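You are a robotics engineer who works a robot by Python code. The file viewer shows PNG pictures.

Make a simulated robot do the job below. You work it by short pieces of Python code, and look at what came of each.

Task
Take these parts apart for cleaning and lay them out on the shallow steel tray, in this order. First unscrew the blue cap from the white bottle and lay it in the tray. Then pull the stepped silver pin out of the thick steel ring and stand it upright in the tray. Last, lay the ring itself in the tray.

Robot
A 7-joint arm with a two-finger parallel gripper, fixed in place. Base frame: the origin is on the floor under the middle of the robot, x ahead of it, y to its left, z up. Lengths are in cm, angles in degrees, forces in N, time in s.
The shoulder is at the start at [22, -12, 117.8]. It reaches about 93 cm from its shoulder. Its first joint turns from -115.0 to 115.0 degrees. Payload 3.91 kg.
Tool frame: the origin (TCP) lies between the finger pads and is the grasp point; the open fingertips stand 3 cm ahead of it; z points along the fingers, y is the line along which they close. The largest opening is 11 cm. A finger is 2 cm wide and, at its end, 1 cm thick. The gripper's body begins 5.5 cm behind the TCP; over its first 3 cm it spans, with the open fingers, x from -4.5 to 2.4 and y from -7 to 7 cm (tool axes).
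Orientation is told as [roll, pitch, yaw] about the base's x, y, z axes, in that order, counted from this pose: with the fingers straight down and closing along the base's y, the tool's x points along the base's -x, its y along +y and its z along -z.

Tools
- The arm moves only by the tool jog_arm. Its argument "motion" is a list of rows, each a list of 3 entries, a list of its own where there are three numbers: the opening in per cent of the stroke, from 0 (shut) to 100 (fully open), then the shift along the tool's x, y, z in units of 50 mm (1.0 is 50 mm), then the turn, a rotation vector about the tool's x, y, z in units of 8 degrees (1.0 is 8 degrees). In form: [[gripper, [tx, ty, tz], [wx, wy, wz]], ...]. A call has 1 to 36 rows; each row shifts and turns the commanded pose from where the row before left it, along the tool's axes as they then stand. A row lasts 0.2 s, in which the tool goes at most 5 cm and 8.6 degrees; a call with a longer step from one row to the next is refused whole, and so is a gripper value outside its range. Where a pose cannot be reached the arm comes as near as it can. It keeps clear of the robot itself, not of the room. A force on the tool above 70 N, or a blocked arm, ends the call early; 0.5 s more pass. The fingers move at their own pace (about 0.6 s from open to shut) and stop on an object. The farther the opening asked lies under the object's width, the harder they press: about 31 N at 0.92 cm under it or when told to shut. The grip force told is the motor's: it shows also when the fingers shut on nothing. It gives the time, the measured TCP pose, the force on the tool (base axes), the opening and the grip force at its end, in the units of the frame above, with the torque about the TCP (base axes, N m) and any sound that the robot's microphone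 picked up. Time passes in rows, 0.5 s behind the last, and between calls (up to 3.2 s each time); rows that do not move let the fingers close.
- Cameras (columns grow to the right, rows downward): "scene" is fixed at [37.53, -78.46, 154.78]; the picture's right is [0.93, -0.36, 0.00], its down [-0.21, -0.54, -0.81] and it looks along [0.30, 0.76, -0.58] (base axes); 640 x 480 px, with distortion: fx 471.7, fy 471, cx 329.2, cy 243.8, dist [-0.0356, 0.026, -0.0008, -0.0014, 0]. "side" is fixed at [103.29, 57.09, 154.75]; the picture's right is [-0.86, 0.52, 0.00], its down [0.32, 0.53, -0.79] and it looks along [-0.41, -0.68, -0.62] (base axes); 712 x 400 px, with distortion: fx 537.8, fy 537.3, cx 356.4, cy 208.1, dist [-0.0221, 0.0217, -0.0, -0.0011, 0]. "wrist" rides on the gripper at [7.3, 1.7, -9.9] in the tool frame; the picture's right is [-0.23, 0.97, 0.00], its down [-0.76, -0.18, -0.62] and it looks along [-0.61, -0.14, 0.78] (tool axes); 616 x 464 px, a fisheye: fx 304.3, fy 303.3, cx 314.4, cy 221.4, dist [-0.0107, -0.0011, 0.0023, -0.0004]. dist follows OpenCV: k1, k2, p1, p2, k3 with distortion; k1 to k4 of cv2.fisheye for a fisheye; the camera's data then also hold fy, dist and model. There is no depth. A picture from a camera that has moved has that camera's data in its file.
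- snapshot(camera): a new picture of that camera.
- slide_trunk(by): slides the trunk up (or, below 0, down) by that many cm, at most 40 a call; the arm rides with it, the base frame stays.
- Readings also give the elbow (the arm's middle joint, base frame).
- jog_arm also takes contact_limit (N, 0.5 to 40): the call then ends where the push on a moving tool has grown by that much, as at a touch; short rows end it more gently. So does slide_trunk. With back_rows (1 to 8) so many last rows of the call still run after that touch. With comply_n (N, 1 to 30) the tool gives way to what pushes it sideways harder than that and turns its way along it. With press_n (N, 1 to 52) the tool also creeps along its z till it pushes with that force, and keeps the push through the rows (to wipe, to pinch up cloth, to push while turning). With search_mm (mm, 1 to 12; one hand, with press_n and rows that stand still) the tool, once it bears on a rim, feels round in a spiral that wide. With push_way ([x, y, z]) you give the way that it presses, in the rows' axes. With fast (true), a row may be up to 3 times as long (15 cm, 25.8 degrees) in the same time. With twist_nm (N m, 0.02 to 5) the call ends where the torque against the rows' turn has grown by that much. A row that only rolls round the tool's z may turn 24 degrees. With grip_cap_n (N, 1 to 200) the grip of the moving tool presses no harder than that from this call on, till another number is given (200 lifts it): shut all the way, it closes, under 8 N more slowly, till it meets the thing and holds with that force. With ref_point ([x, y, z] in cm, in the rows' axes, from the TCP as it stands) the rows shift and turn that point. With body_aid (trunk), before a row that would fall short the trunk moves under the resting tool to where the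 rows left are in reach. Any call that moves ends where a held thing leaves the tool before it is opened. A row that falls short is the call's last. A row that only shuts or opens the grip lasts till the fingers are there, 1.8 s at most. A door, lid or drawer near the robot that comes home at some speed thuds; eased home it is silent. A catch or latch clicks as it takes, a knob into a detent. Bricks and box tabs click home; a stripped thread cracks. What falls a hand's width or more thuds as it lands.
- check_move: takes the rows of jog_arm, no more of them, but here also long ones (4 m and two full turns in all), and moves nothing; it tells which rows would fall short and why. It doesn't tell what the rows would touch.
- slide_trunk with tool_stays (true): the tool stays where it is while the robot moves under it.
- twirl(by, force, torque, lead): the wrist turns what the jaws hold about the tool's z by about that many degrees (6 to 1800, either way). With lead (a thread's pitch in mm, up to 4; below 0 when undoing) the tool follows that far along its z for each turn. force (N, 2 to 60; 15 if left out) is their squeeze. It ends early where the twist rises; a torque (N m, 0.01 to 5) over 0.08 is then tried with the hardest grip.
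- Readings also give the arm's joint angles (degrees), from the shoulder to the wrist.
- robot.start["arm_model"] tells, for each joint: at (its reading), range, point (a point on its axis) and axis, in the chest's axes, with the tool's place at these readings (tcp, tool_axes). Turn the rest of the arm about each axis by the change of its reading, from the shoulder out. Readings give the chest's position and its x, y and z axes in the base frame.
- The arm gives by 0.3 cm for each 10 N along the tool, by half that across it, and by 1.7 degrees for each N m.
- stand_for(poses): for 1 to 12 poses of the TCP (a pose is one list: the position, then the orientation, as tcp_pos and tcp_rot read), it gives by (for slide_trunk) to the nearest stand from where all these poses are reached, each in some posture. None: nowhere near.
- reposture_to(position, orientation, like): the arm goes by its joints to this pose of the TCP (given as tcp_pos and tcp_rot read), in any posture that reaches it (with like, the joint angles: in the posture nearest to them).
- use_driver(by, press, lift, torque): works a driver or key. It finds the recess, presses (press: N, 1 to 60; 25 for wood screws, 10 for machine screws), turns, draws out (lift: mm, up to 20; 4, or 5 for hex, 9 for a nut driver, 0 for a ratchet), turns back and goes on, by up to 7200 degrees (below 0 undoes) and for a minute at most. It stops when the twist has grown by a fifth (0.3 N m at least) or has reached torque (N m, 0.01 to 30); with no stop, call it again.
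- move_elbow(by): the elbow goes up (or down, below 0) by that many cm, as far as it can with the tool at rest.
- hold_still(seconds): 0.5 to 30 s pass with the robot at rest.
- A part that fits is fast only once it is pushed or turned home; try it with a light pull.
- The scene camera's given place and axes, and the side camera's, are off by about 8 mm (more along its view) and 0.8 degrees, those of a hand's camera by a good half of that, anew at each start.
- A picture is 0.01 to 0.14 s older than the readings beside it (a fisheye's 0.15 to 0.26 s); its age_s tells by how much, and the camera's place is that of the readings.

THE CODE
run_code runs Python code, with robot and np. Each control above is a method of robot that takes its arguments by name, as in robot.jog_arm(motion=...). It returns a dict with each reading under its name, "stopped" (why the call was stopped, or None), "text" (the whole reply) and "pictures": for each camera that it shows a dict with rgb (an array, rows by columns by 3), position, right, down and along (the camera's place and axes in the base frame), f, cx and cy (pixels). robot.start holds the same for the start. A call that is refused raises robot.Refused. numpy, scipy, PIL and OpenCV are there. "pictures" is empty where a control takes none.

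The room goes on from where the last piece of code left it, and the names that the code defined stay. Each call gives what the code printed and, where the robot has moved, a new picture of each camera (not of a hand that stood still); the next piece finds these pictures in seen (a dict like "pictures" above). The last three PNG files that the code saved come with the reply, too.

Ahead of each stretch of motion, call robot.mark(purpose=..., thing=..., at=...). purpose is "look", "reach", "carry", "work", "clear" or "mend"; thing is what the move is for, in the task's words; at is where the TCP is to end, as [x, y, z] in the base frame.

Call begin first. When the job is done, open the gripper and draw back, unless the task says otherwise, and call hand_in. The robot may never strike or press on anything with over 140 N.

Request:
begin()

```text
The code runs in /workdir/runs/start0.
time: 0.0
tcp_pos: [48.0, 4.92, 120.47]
tcp_rot: [0.0, 0.0, 0.0]
wrist_force: [-0.2, 0.2, 0.4]
moment: [0.02, -0.02, 0.02]
grip_width: 11.0
grip_force: 0.2
joint angles: [-26.1, -5.1, 6.8, 127.7, 0.7, 57.4, 32.5]
elbow: [22.27, -11.59, 155.91]
trunk travel left (down, up): [-75.3, 23.7]
chest position: [22.03, -0.07, 117.79]
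chest axes: [[1.0, -0.0004, -0.0006], [0.0004, 1.0, 0.0004], [0.0006, -0.0004, 1.0]]
at 0 s; pictures: scene, wrist, side
```

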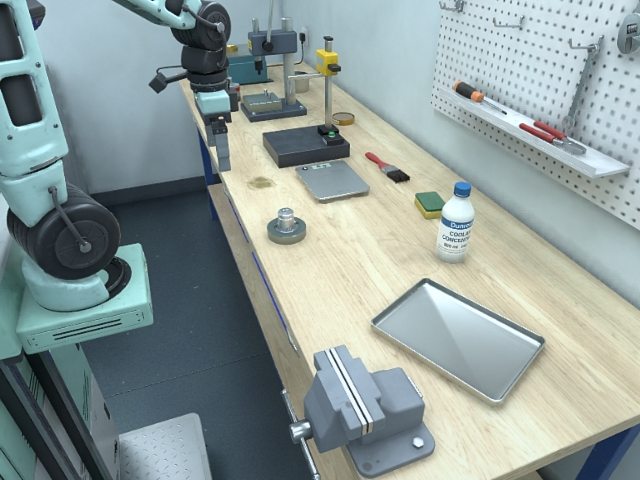

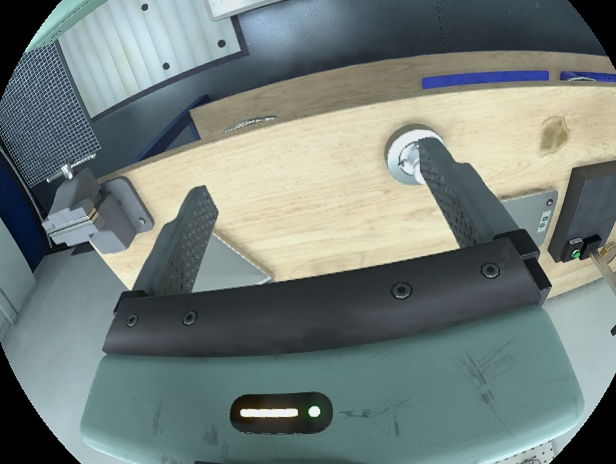

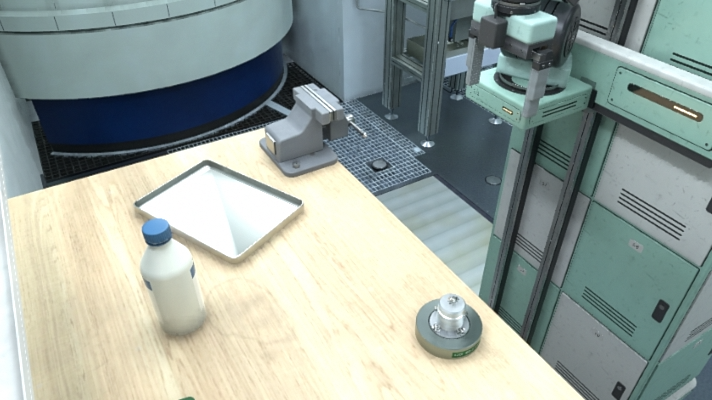

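```python
import cv2, json
from PIL import Image
print(robot.start.keys())
print(robot.start['text'])
print(robot.start['arm_model'])
P0=robot.start['pictures']
for k,p in P0.items():
    print(k,{a:(b if a!='rgb' else b.shape) for a,b in p.items()})
def crop(p,x0,y0,x1,y1,s,name):
    im=Image.fromarray(p['rgb']).crop((x0,y0,x1,y1)).resize(((x1-x0)*s,(y1-y0)*s),Image.BICUBIC); im.save(name)
crop(P0['scene'],260,320,460,480,5,'a.png')
crop(P0['side'],240,70,400,190,6,'b.png')
crop(P0['scene'],400,160,520,280,7,'c.png')
```

```text
dict_keys(['stopped', 'text', 'time', 'tcp_pos', 'tcp_rot', 'wrist_force', 'moment', 'grip_width', 'grip_force', 'joint angles', 'elbow', 'trunk travel left (down, up)', 'chest position', 'chest axes', 'pictures', 'arm_model'])
time: 0.0
tcp_pos: [48.0, 4.92, 120.47]
tcp_rot: [0.0, 0.0, 0.0]
wrist_force: [-0.2, 0.2, 0.4]
moment: [0.02, -0.02, 0.02]
grip_width: 11.0
grip_force: 0.2
joint angles: [-26.1, -5.1, 6.8, 127.7, 0.7, 57.4, 32.5]
elbow: [22.27, -11.59, 155.91]
trunk travel left (down, up): [-75.3, 23.7]
chest position: [22.03, -0.07, 117.79]
chest axes: [[1.0, -0.0004, -0.0006], [0.0004, 1.0, 0.0004], [0.0006, -0.0004, 1.0]]
{'at': [-26.14, -5.15, 6.76, 127.7, 0.71, 57.41, 32.51], 'range': [[-112.0, 112.0], [-18.0, 155.0], [-147.0, 147.0], [2.0, 147.0], [-164.0, 164.0], [-115.0, 115.0], [-172.0, 172.0]], 'point': [[-0.07, -11.96, -9.96], [-0.07, -11.96, 0.04], [-1.0, -12.41, 11.44], [0.01, -11.39, 38.38], [9.41, -5.36, 35.76], [25.77, 5.05, 23.37], [25.78, 5.05, 16.37]], 'axis': [[0.0006, -0.0004, -1.0], [-0.4405, 0.8978, -0.0006], [-0.0811, -0.0392, 0.9959], [-0.5427, 0.8398, -0.0112], [0.7111, 0.4523, -0.5383], [-0.5372, 0.8435, -0.0008], [0.0007, -0.0005, -1.0]], 'slides': [False, False, False, False, False, False, False], 'tcp': [25.79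, 5.04, 2.87], 'tool_axes': [[-1.0, 0.0004, -0.0007], [0.0004, 1.0, -0.0005], [0.0007, -0.0005, -1.0]]}
scene {'position': array([ 37.53, -78.46, 154.78]), 'right': array([ 0.9317, -0.3633,  0.    ]), 'down': array([-0.2108, -0.5405, -0.8145]), 'along': array([ 0.296 ,  0.7589, -0.5801]), 'f': 471.7, 'cx': 329.2, 'cy': 243.8, 'fy': 471.0, 'dist': array([-0.0356,  0.026 , -0.0008, -0.0014,  0.    ]), 'model': 'radial', 'age_s': 0.036, 'rgb': (480, 640, 3)}
wrist {'position': array([ 40.68,   6.71, 130.42]), 'right': array([ 2.267e-01,  9.740e-01, -2.000e-04]), 'down': array([ 0.7618, -0.1771,  0.6232]), 'along': array([ 0.6069, -0.1414, -0.7821]), 'f': 304.3, 'cx': 314.4, 'cy': 221.4, 'fy': 303.3, 'dist': array([-0.0107, -0.0011,  0.0023, -0.0004]), 'model': 'fisheye', 'age_s': 0.213, 'rgb': (464, 616, 3)}
side {'position': array([103.29,  57.09, 154.75]), 'right': array([-0.8569,  0.5155,  0.    ]), 'down': array([ 0.3175,  0.5277, -0.7878]), 'along': array([-0.4061, -0.6751, -0.6159]), 'f': 537.8, 'cx': 356.4, 'cy': 208.1, 'fy': 537.3, 'dist': array([-0.0221,  0.0217, -0.    , -0.0011,  0.    ]), 'model': 'radial', 'age_s': 0.037, 'rgb': (400, 712, 3)}
at 0 s; pictures: a.png, b.png, c.png
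```

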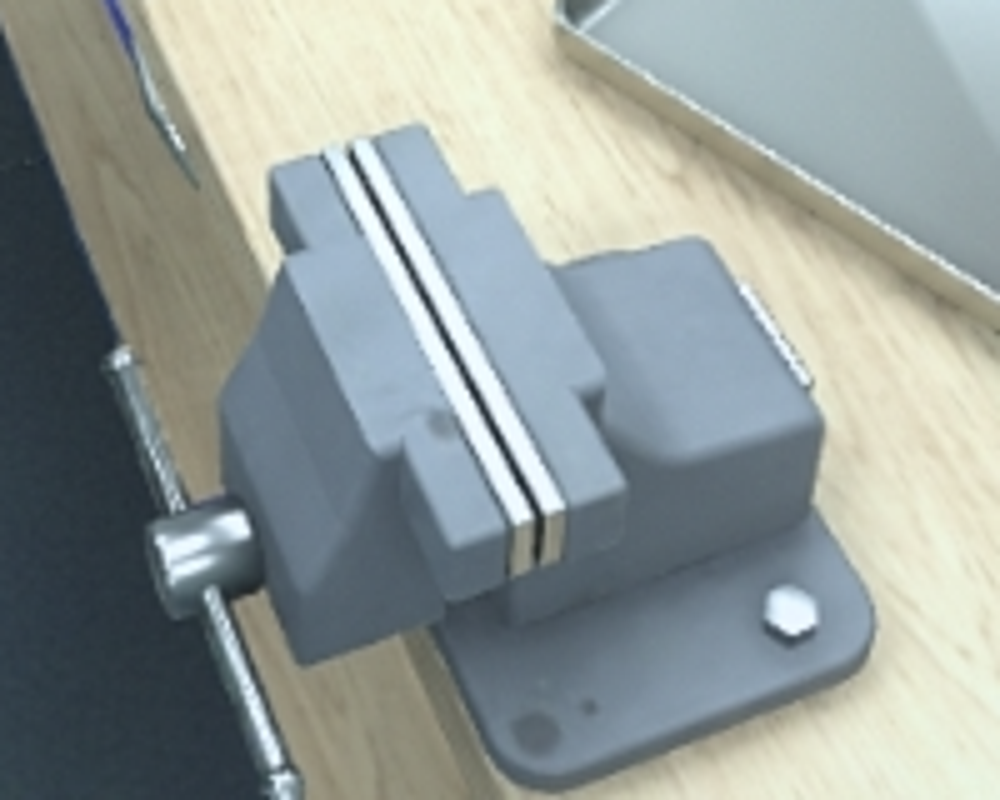

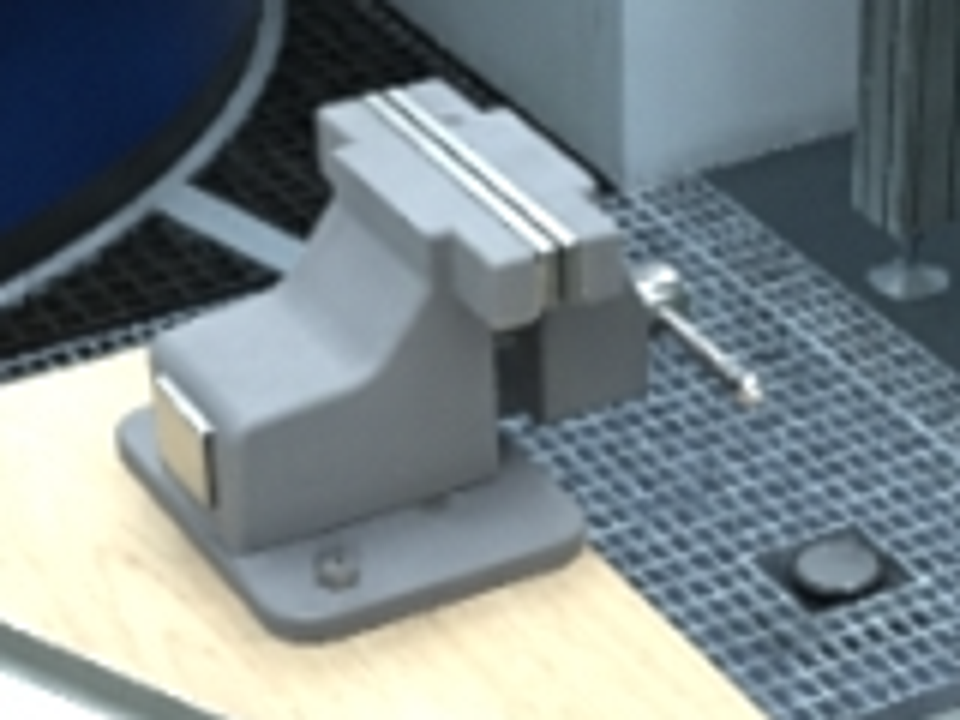

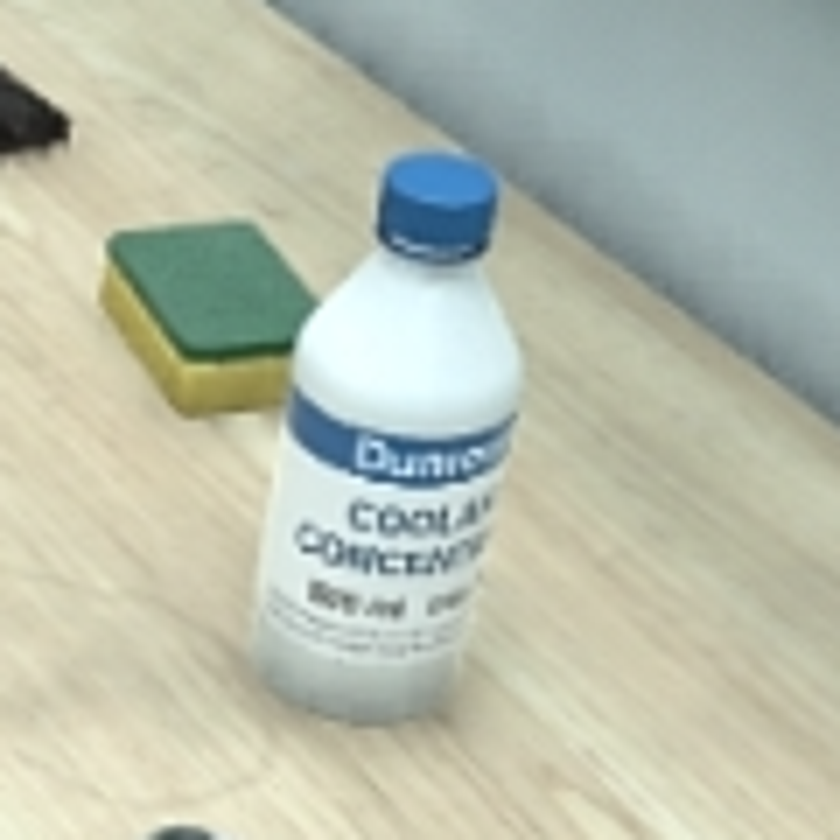

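```python
crop(P0['scene'],250,190,320,260,12,'a.png')
crop(P0['side'],400,280,500,370,10,'b.png')
crop(P0['side'],110,200,240,350,6,'c.png')
```

```text
at 0 s; pictures: a.png, b.png, c.png
```

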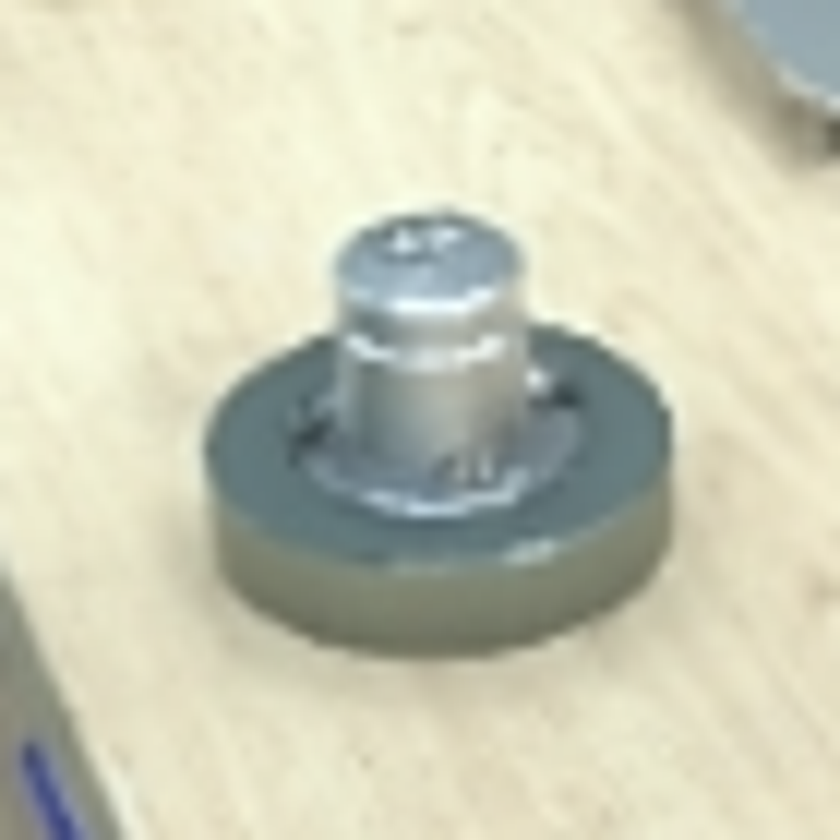

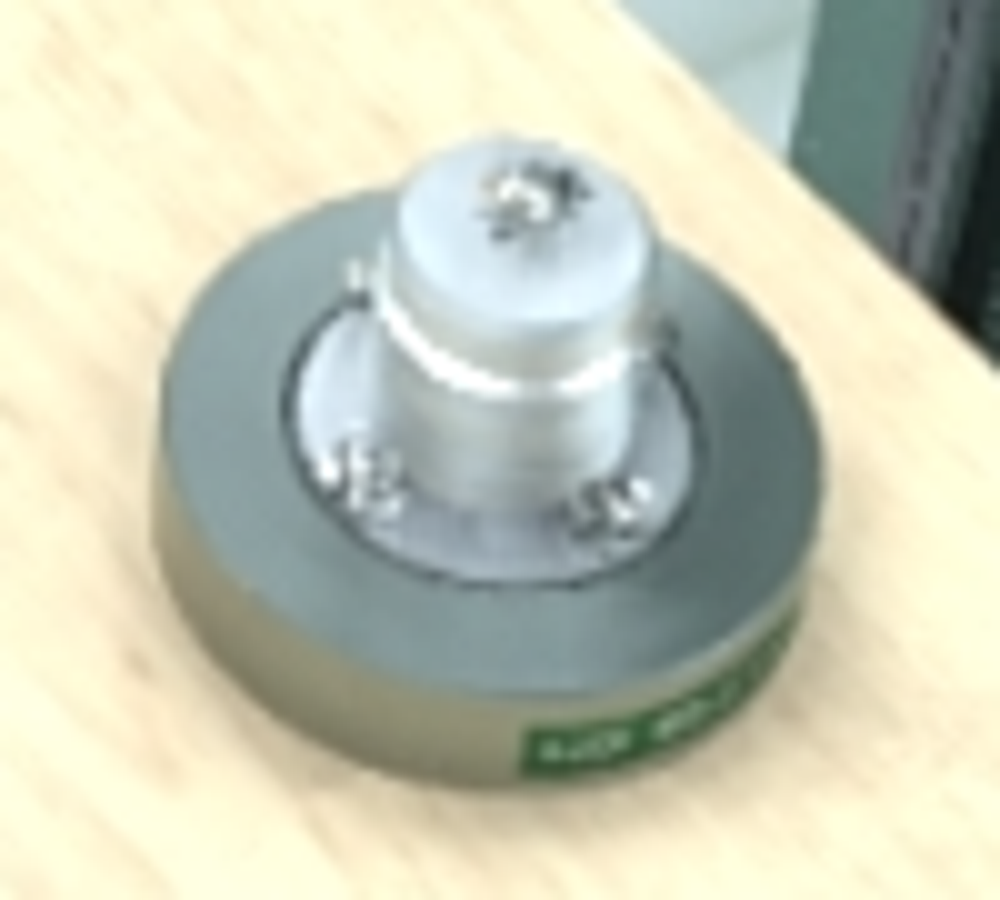

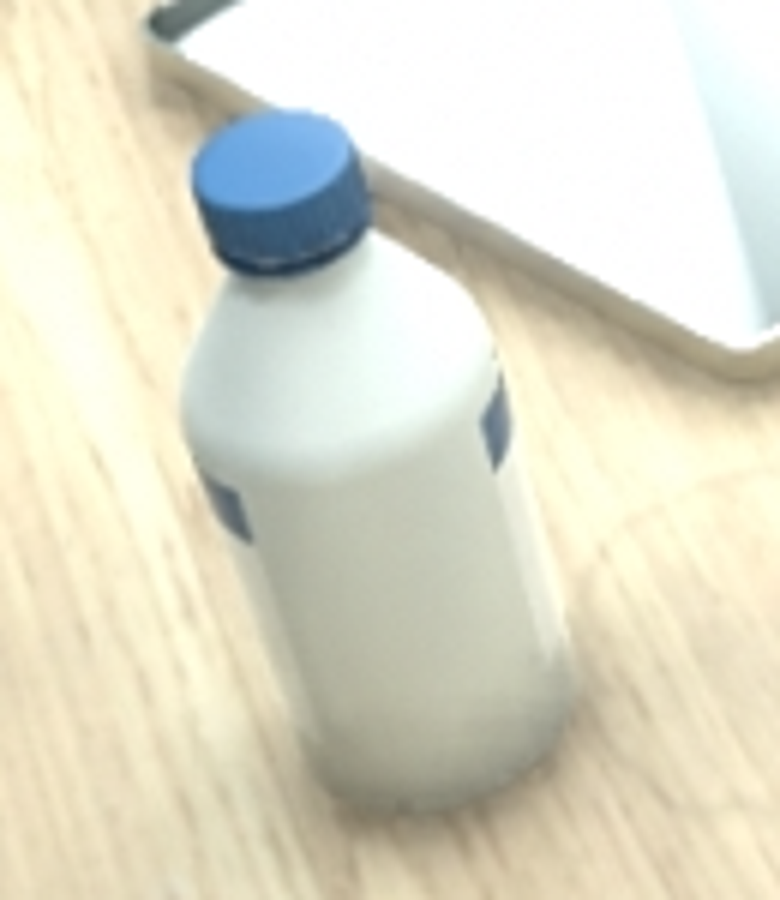

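```python
from scipy.spatial.transform import Rotation as Rot
from scipy.optimize import least_squares
def K(p): return np.array([[p['f'],0,p['cx']],[0,p['fy'],p['cy']],[0,0,1.]])
def Rc(p): return np.array([p['right'],p['down'],p['along']])
def ray(p,u,v):
    pts=np.array([[[u,v]]],float)
    if p['model']=='fisheye': n=cv2.fisheye.undistortPoints(pts,K(p),np.array(p['dist'],float))[0,0]
    else: n=cv2.undistortPoints(pts,K(p),np.array(p['dist'],float))[0,0]
    d=Rc(p).T@np.array([n[0],n[1],1]); return np.array(p['position'],float),d/np.linalg.norm(d)
def proj(p,X):
    X=np.atleast_2d(np.array(X,float)); c=(X-p['position'])@Rc(p).T
    if p['model']=='fisheye':
        r=np.hypot(c[:,0],c[:,1]); th=np.arctan2(r,c[:,2]); k=p['dist']
        td=th*(1+k[0]*th**2+k[1]*th**4+k[2]*th**6+k[3]*th**8)
        return np.c_[p['f']*td*c[:,0]/r+p['cx'],p['fy']*td*c[:,1]/r+p['cy']]
    return cv2.projectPoints(c.reshape(-1,1,3),np.zeros(3),np.zeros(3),K(p),np.array(p['dist'],float))[0].reshape(-1,2)
def onz(p,u,v,z):
    o,d=ray(p,u,v); return o+d*(z-o[2])/d[2]
def tri(*obs):
    A=np.zeros((3,3));b=np.zeros(3);R=[]
    for p,u,v in obs:
        o,d=ray(p,u,v);M=np.eye(3)-np.outer(d,d);A+=M;b+=M@o;R.append((o,M))
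    X=np.linalg.solve(A,b); return X.round(2),[round(float(np.linalg.norm(M@(X-o))),2) for o,M in R]
S,D,W=P0['scene'],P0['side'],P0['wrist']
def cp(x0,y0,s,u,v): return (x0+u/s-0.5,y0+v/s-0.5)
print('cap top',tri((S,*cp(400,160,7,440,180)),(D,*cp(110,200,6,273,161))))
print('pin top',tri((S,*cp(250,190,12,428,258)),(D,*cp(400,280,10,522,230))))
print('vise a',tri((S,*cp(260,320,5,345,143)),(D,*cp(240,70,6,560,248))))
print('vise b',tri((S,*cp(260,320,5,539,517)),(D,*cp(240,70,6,382,93))))
print('vise handle',tri((S,*cp(260,320,5,118,358)),(D,*cp(240,70,6,748,388))))
for n,s,d in [('c1',(425,278),(236,261)),('c2',(371,322),(304,203)),('c3',(497,404),(207,160)),('c4',(546,340),(134,204))]:
    print(n,tri((S,*s),(D,*d)))
crop(S,360,265,560,415,5,'a.png')
crop(D,120,145,320,275,5,'b.png')
crop(W,370,105,470,205,9,'c.png')
```

```text
cap top (array([ 97.25,  -5.74, 106.79]), [0.68, 0.68])
pin top (array([63.24, 17.72, 94.28]), [0.2, 0.2])
vise a (array([ 54.96, -33.15, 100.94]), [0.12, 0.12])
vise b (array([ 54.93, -47.06, 101.27]), [0.08, 0.08])
vise handle (array([ 47.56, -32.47,  93.38]), [0.17, 0.17])
c1 (array([ 85.88, -12.43,  89.34]), [0.2, 0.2])
c2 (array([ 68.64, -20.74,  89.93]), [0.04, 0.04])
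c3 (array([ 79.82, -45.23,  90.13]), [0.29, 0.29])
c4 (array([ 97.29, -37.09,  90.09]), [0.43, 0.43])
at 0 s; pictures: a.png, b.png, c.png
```

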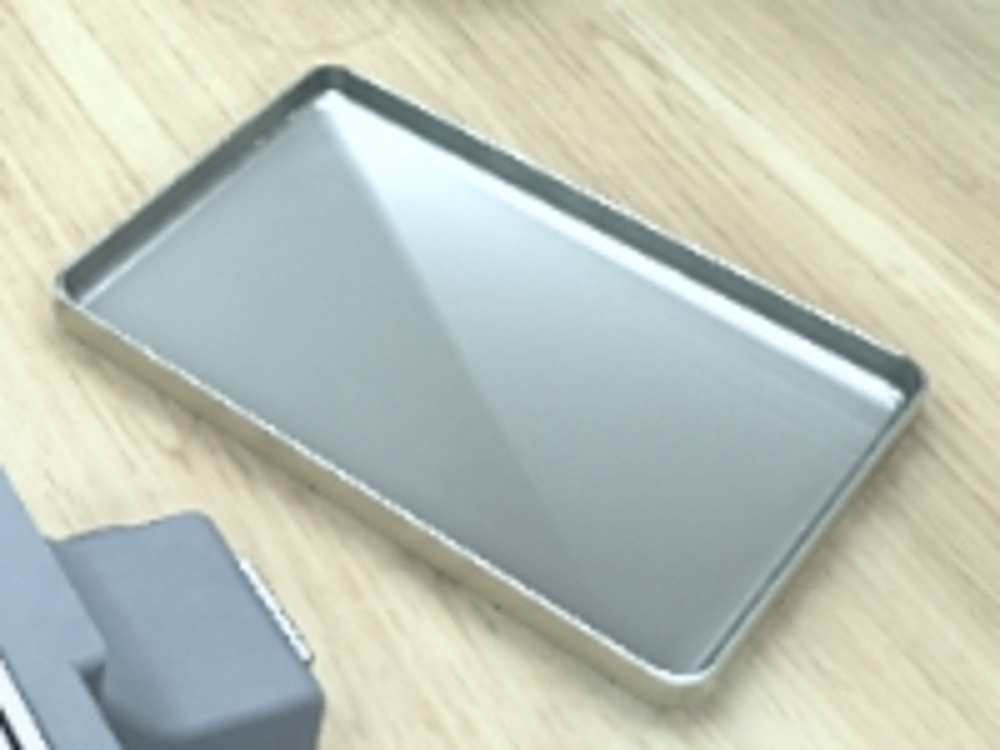

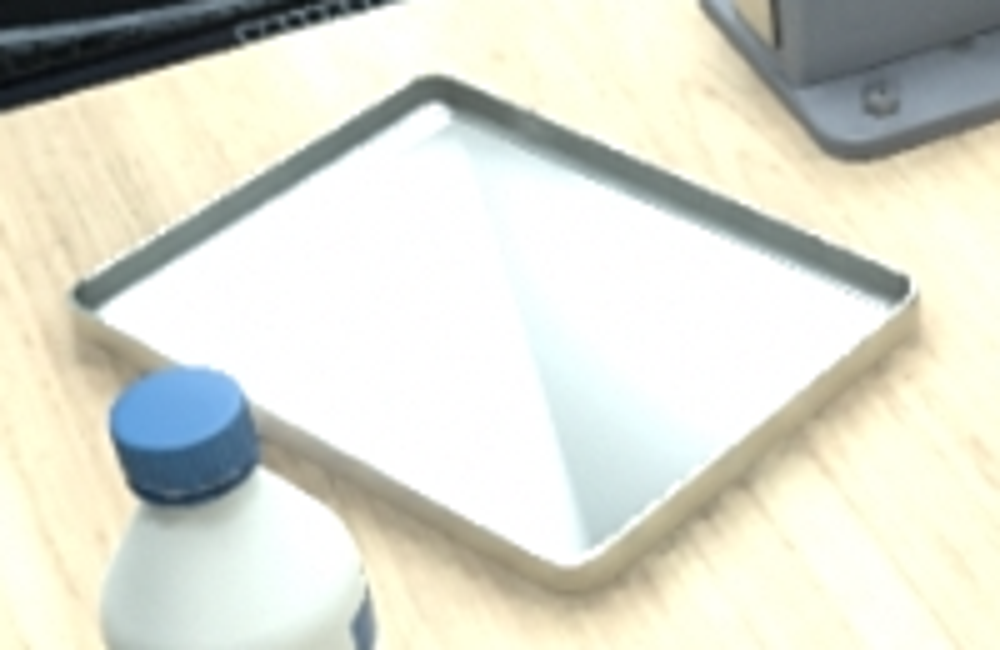

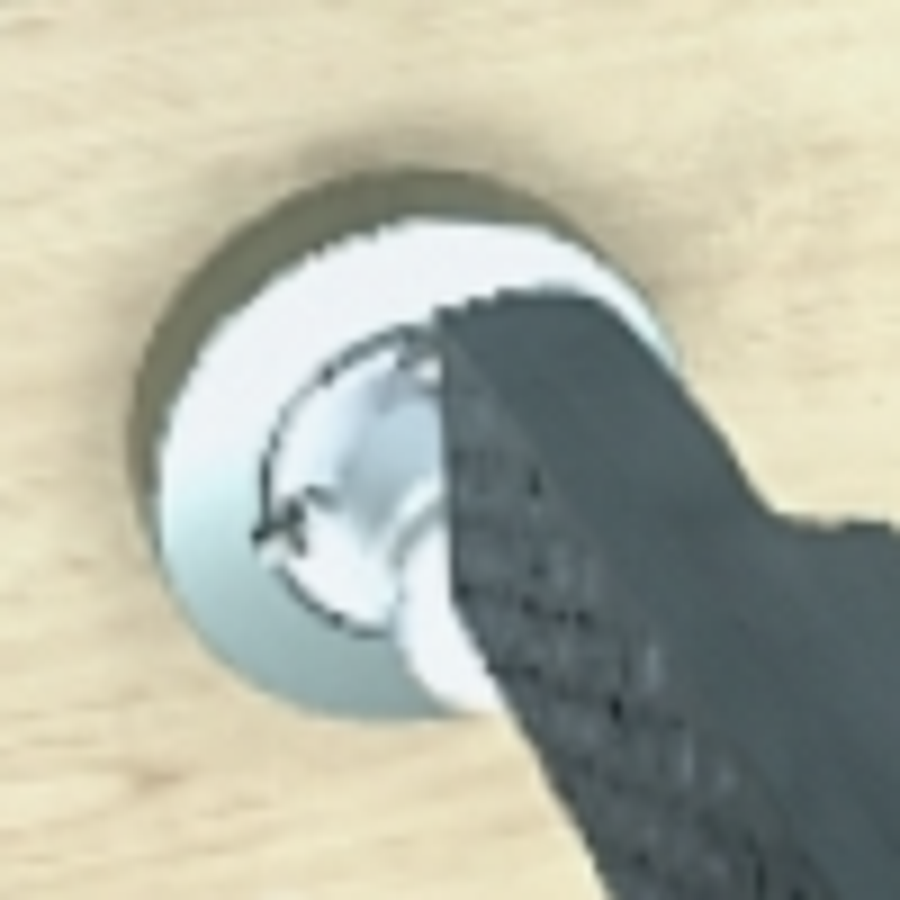

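```python
for x in (97.3,96,95,94,93,92):
    r=robot.stand_for(poses=[[x,-5.7,108,0,0,0]])
    print(x,r['text'])
crop(S,185,80,255,180,9,'a.png')
crop(D,455,10,575,140,7,'b.png')
print(proj(S,[[48,4.92+6,117.47],[48,4.92-6,117.47]]),proj(D,[[48,4.92+6,117.47],[48,4.92-6,117.47]]))
print(proj(W,[[47,4.92+5.5,117.47],[49,4.92+5.5,117.47],[47,4.92+6.5,117.47],[47,4.92-5.5,117.47],[49,4.92-5.5,117.47],[47,4.92-6.5,117.47]]))
crop(W,100,110,560,330,3,'c.png')
```

```text
97.3 by: None
96 by: None
95 by: None
94 by: None
93 by: None
92 by: None
[[213.66522716 141.60614529]
 [225.57767049 166.91710242]] [[521.39393899 120.32363165]
 [466.53772047  88.57635694]]
[[420.89048282 139.14050757]
 [422.67947987 174.53528315]
 [440.15666591 136.28197582]
 [205.20327762 183.65234806]
 [219.85215469 213.42224042]
 [189.35974217 187.84128968]]
at 0 s; pictures: scene, wrist, side, a.png, b.png, c.png
```

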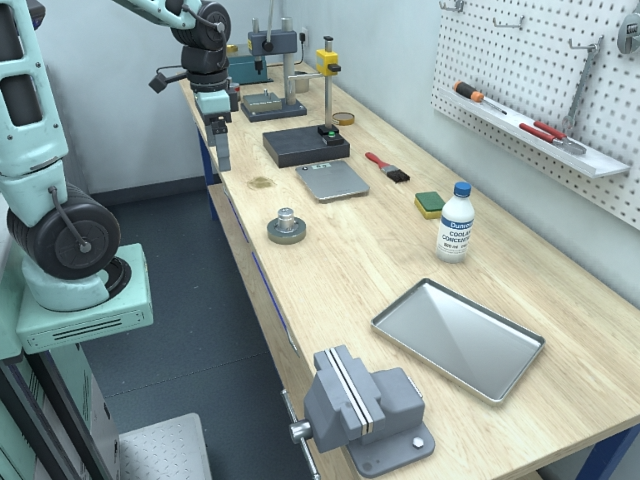

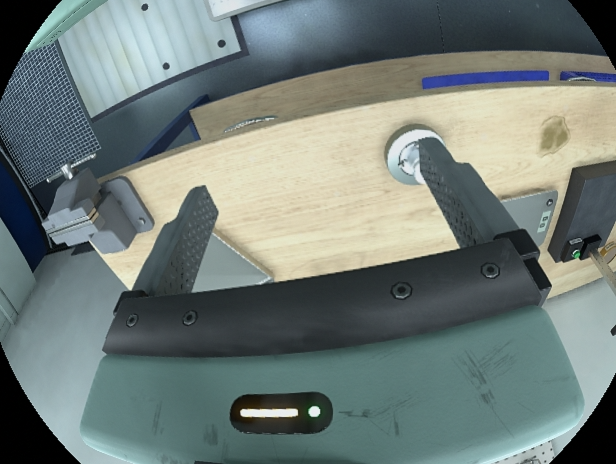

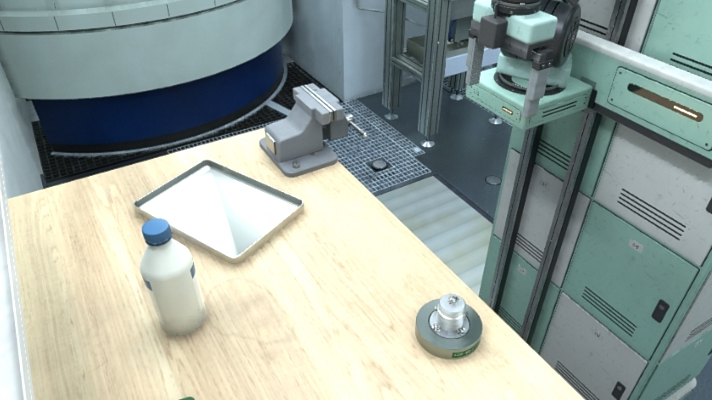

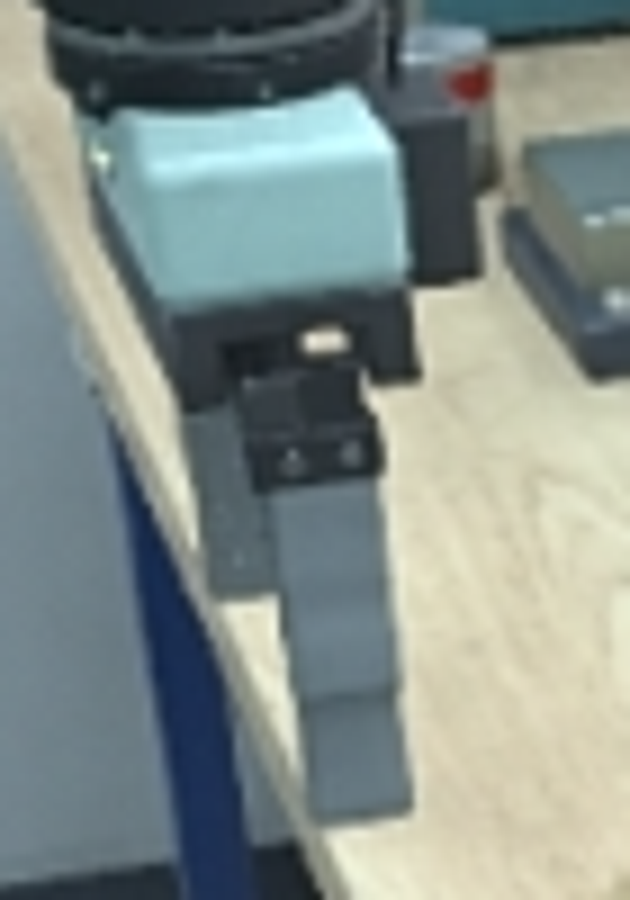

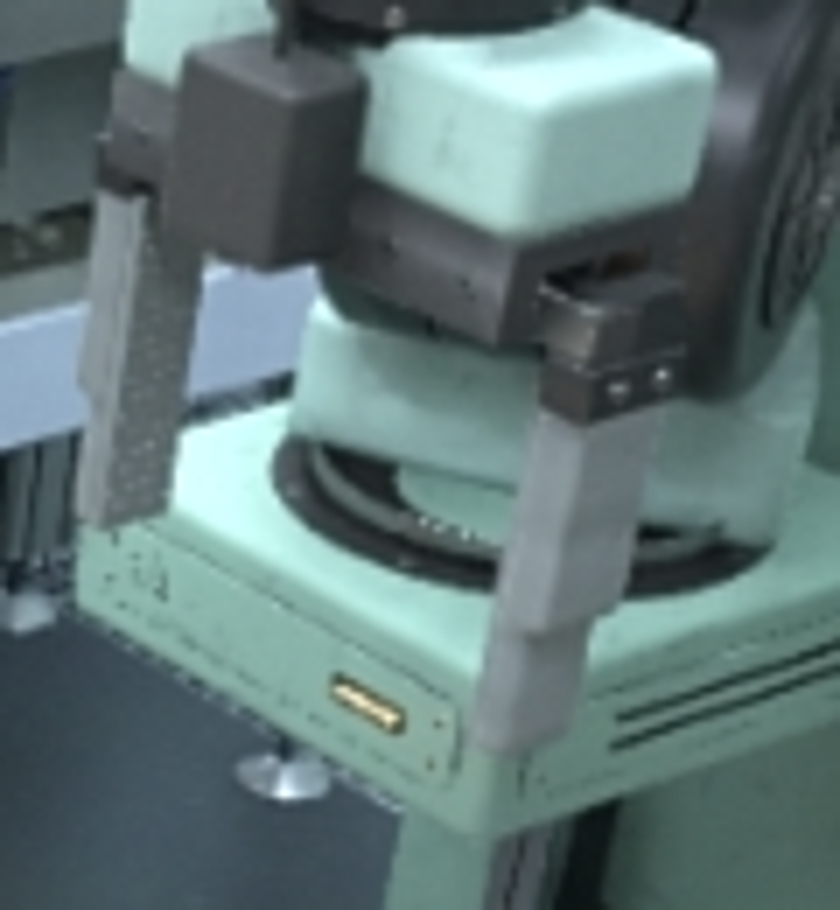

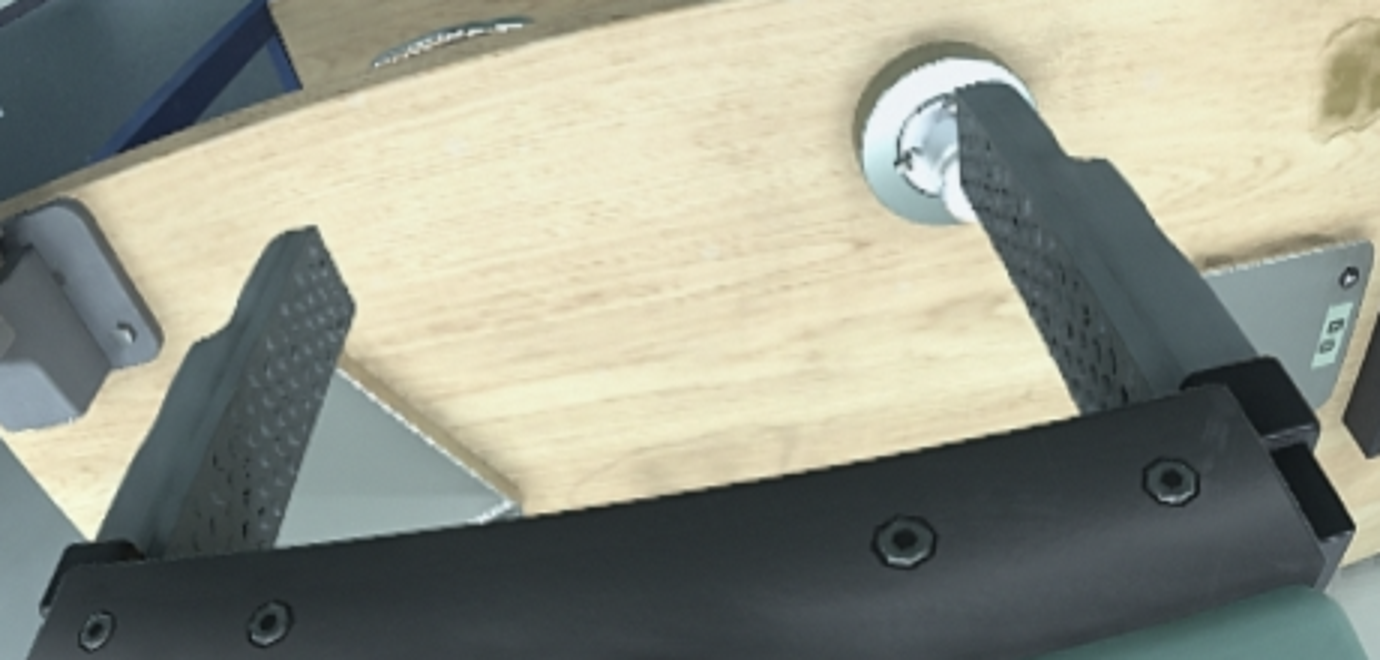

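```python
for x in (91,90,89,88,86,84,80):
    r=robot.stand_for(poses=[[x,-5.7,108,0,0,0]])
    print(x,r['text'])
for pit in (-10,-15,-20,-25,-30,-45,-60,-90):
    print(pit,robot.stand_for(poses=[[97,-5.7,106,0,pit,0]])['text'],robot.stand_for(poses=[[97,-5.7,99,0,pit,0]])['text'])
crop(W,30,140,170,270,7,'a.png')
crop(W,190,210,300,300,9,'b.png')
```

```text
91 by: None
90 by: 10.0
89 by: 10.0
88 by: 10.0
86 by: 10.0
84 by: 10.0
80 by: 10.0
-10 by: None by: None
-15 by: None by: None
-20 by: 0.0 by: 0.0
-25 by: 0.0 by: 0.0
-30 by: 0.0 by: 0.0
-45 by: 0.0 by: 0.0
-60 by: 0.0 by: 0.0
-90 by: 0.0 by: 0.0
at 0 s; pictures: scene, wrist, side, a.png, b.png
```

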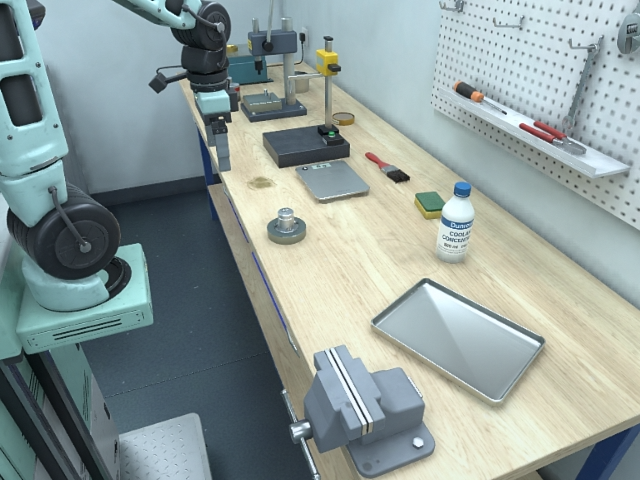

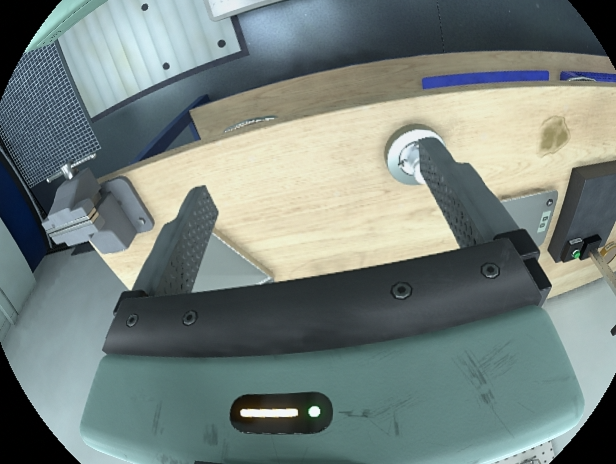

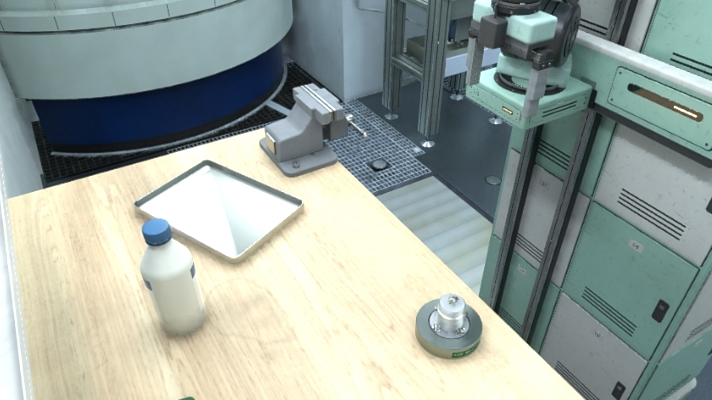

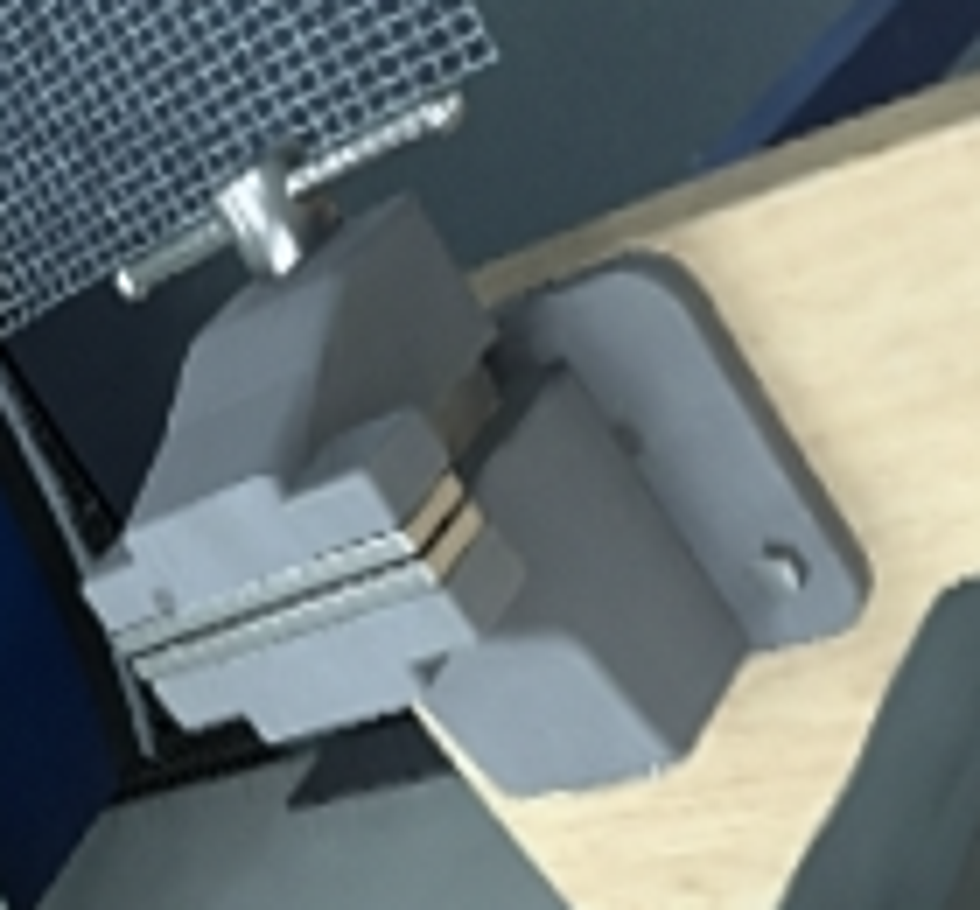

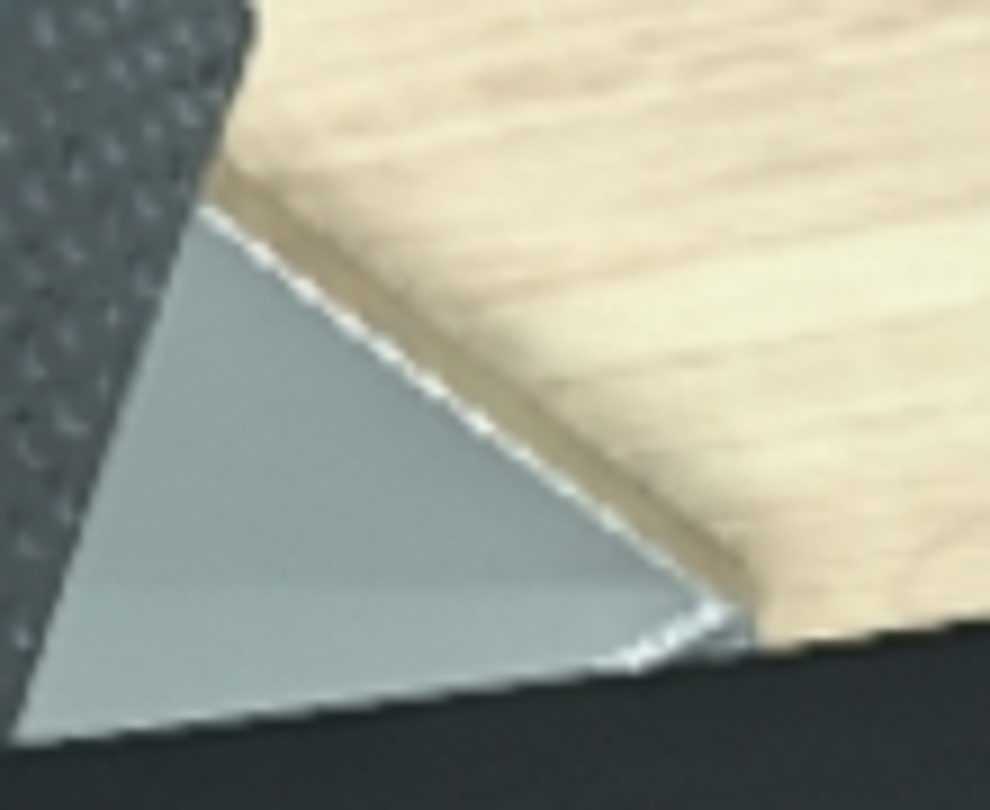

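```python
def adj(p,d):
    q=dict(p); R=Rc(p); R2=Rot.from_rotvec(np.radians(d[3:6])).as_matrix()@R
    q['position']=np.array(p['position'])+R.T@np.array(d[:3]); q['right'],q['down'],q['along']=R2; return q
zt=117.47; hw=0.92
known=[('S',S,cp(185,80,9,310,822),[48-hw,-1.5,zt]),('S',S,cp(185,80,9,412,812),[48+hw,-1.5,zt]),('S',S,cp(185,80,9,210,598),[48-hw,10.42,zt]),
('D',D,cp(455,10,7,500,757),[48+hw,11.35,zt]),('D',D,cp(455,10,7,570,735),[48-hw,11.35,zt]),('D',D,cp(455,10,7,105,530),[48+hw,-.58,zt]),('D',D,cp(455,10,7,167,512),[48-hw,-.58,zt]),
('W',W,cp(100,110,3,955,90),[48-hw,10.42,zt]),('W',W,cp(100,110,3,960,185),[48+hw,10.42,zt]),('W',W,cp(100,110,3,317,227),[48-hw,-.58,zt]),('W',W,cp(100,110,3,355,308),[48+hw,-.58,zt])]
free={'cap':[('S',S,cp(400,160,7,440,180)),('D',D,cp(110,200,6,273,161))],
'pin':[('S',S,cp(250,190,12,428,258)),('D',D,cp(400,280,10,522,230))],
'ringtop':[('S',S,cp(250,190,12,440,443)),('D',D,cp(400,280,10,493,440)),('W',W,cp(370,105,9,432,470))],
'va':[('S',S,cp(260,320,5,345,145)),('D',D,cp(240,70,6,560,248)),('W',W,cp(30,140,7,418,556))],
'vb':[('S',S,cp(260,320,5,539,517)),('D',D,cp(240,70,6,382,93)),('W',W,cp(30,140,7,125,657))],
'vh':[('S',S,cp(260,320,5,118,360)),('D',D,cp(240,70,6,748,388)),('W',W,cp(30,140,7,447,112))],
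'vh2':[('S',S,cp(260,320,5,285,785)),('W',W,cp(30,140,7,130,283))],
'bolt':[('D',D,cp(240,70,6,337,562)),('W',W,cp(30,140,7,778,568))],
'c1':[('S',S,cp(360,265,5,328,66)),('D',D,cp(120,145,5,570,570)),('W',W,cp(190,210,9,722,608))],
'c2':[('S',S,cp(360,265,5,56,288)),('D',D,cp(120,145,5,916,288))],
'c3':[('S',S,cp(360,265,5,688,684)),('D',D,cp(120,145,5,432,73))],
'c4':[('S',S,cp(360,265,5,924,372)),('D',D,cp(120,145,5,72,295))],
}
def bundle(known,free,extra=None):
    names=list(free)
    X0=[tri(*[(p,*uv) for _,p,uv in free[n]])[0] for n in names]
    sig={'S':[.5,.5,.9,.5,.5,.5],'D':[.5,.5,.9,.5,.5,.5],'W':[.28,.28,.45,.3,.3,.3]}
    def unpack(x): return {'S':x[:6],'D':x[6:12],'W':x[12:18]},dict(zip(names,x[18:].reshape(-1,3)))
    def res(x):
        c,X=unpack(x); r=[]
        for k in c: r+=list(c[k]/np.array(sig[k]))
        for k,p,uv,Q in known: r+=list((proj(adj(p,c[k]),Q)[0]-uv)/(2.0 if k=='W' else 0.9))
        for n in names:
            for k,p,uv in free[n]: r+=list((proj(adj(p,c[k]),X[n])[0]-uv)/0.7)
        zs=np.array([X[n][2] for n in('c1','c2','c3','c4')]); r+=list((zs-zs.mean())/0.08)
        r.append((X['va'][2]-X['vb'][2])/0.05)
        r+=list((X['pin'][:2]-X['ringtop'][:2])/0.05)
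        if extra: r+=extra(X)
        return np.array(r)
    s=least_squares(res,np.r_[np.zeros(18),np.ravel(X0)])
    c,X=unpack(s.x); sd=np.sqrt(np.diag(np.linalg.inv(s.jac.T@s.jac)))
    print('rms',np.sqrt(np.mean(s.fun**2)),'max',np.abs(s.fun).max(),np.abs(s.fun).argmax())
    for k in c: print(k,c[k].round(2))
    for i,n in enumerate(names): print(n,X[n].round(2),sd[18+3*i:21+3*i].round(2))
    return c,X
C,X=bundle(known,free)
```

```text
rms 0.7070061458493436 max 2.5226679092410875 84
S [ 0.5   0.08 -0.82 -0.13  0.07 -0.48]
D [0.03 0.18 2.25 0.21 0.19 0.26]
W [ 0.05 -0.04 -0.22  0.4  -0.17 -0.51]
cap [ 97.41  -5.68 106.48] [0.31 0.31 0.22]
pin [63.75 17.76 94.59] [0.16 0.15 0.21]
ringtop [63.74 17.78 90.03] [0.16 0.15 0.22]
va [ 55.5  -32.82 100.22] [0.16 0.27 0.19]
vb [ 55.44 -46.88 100.23] [0.19 0.34 0.19]
vh [ 48.05 -32.18  92.57] [0.17 0.27 0.23]
vh2 [ 48.06 -47.36  92.72] [0.21 0.35 0.27]
bolt [ 64.5  -33.09  89.9 ] [0.21 0.36 0.31]
c1 [ 85.94 -12.95  89.36] [0.27 0.24 0.25]
c2 [ 69.04 -20.65  89.49] [0.22 0.27 0.24]
c3 [ 80.35 -44.99  89.5 ] [0.29 0.38 0.26]
c4 [ 97.37 -36.97  89.47] [0.36 0.38 0.26]
at 0 s; pictures: none, as the robot has not moved
```

```python
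from PIL import ImageDraw
def circ(c,r,z,n=72):
    a=np.linspace(0,2*np.pi,n+1); return np.c_[c[0]+r*np.cos(a),c[1]+r*np.sin(a),np.full(n+1,z)]
def over(p,box,s,curves,name=None):
    x0,y0,x1,y1=box
    im=Image.fromarray(p['rgb']).crop(box).resize(((x1-x0)*s,(y1-y0)*s),Image.BICUBIC); d=ImageDraw.Draw(im)
    for cv in curves:
        uv=(proj(p,cv)+0.5-[x0,y0])*s
        for q in uv: d.ellipse([q[0]-1,q[1]-1,q[0]+1,q[1]+1],fill=(255,0,0))
    if name: im.save(name)
    return im
def side_by(ims,name):
    w=sum(i.width for i in ims);h=max(i.height for i in ims);o=Image.new('RGB',(w,h));x=0
    for i in ims:o.paste(i,(x,0));x+=i.width
    o.save(name)
Sa,Da,Wa=adj(S,C['S']),adj(D,C['D']),adj(W,C['W'])
b=X['cap']; cb=[circ(b,1.8,106.5),circ(b,1.8,104.6),circ(b,3.6,88.0),circ(b,3.6,100)]
side_by([over(Sa,(420,170,495,275),8,cb),over(Da,(125,210,220,345),6,cb)],'a.png')
g=X['pin']; cg=[circ(g,1.7,94.6),circ(g,4.4,90.05),circ(g,4.4,88.0),circ(g,2.7,90.05)]
side_by([over(Sa,(260,200,315,255),12,cg),over(Da,(410,285,490,365),9,cg)],'b.png')
```

```text
at 0 s; pictures: a.png, b.png
```

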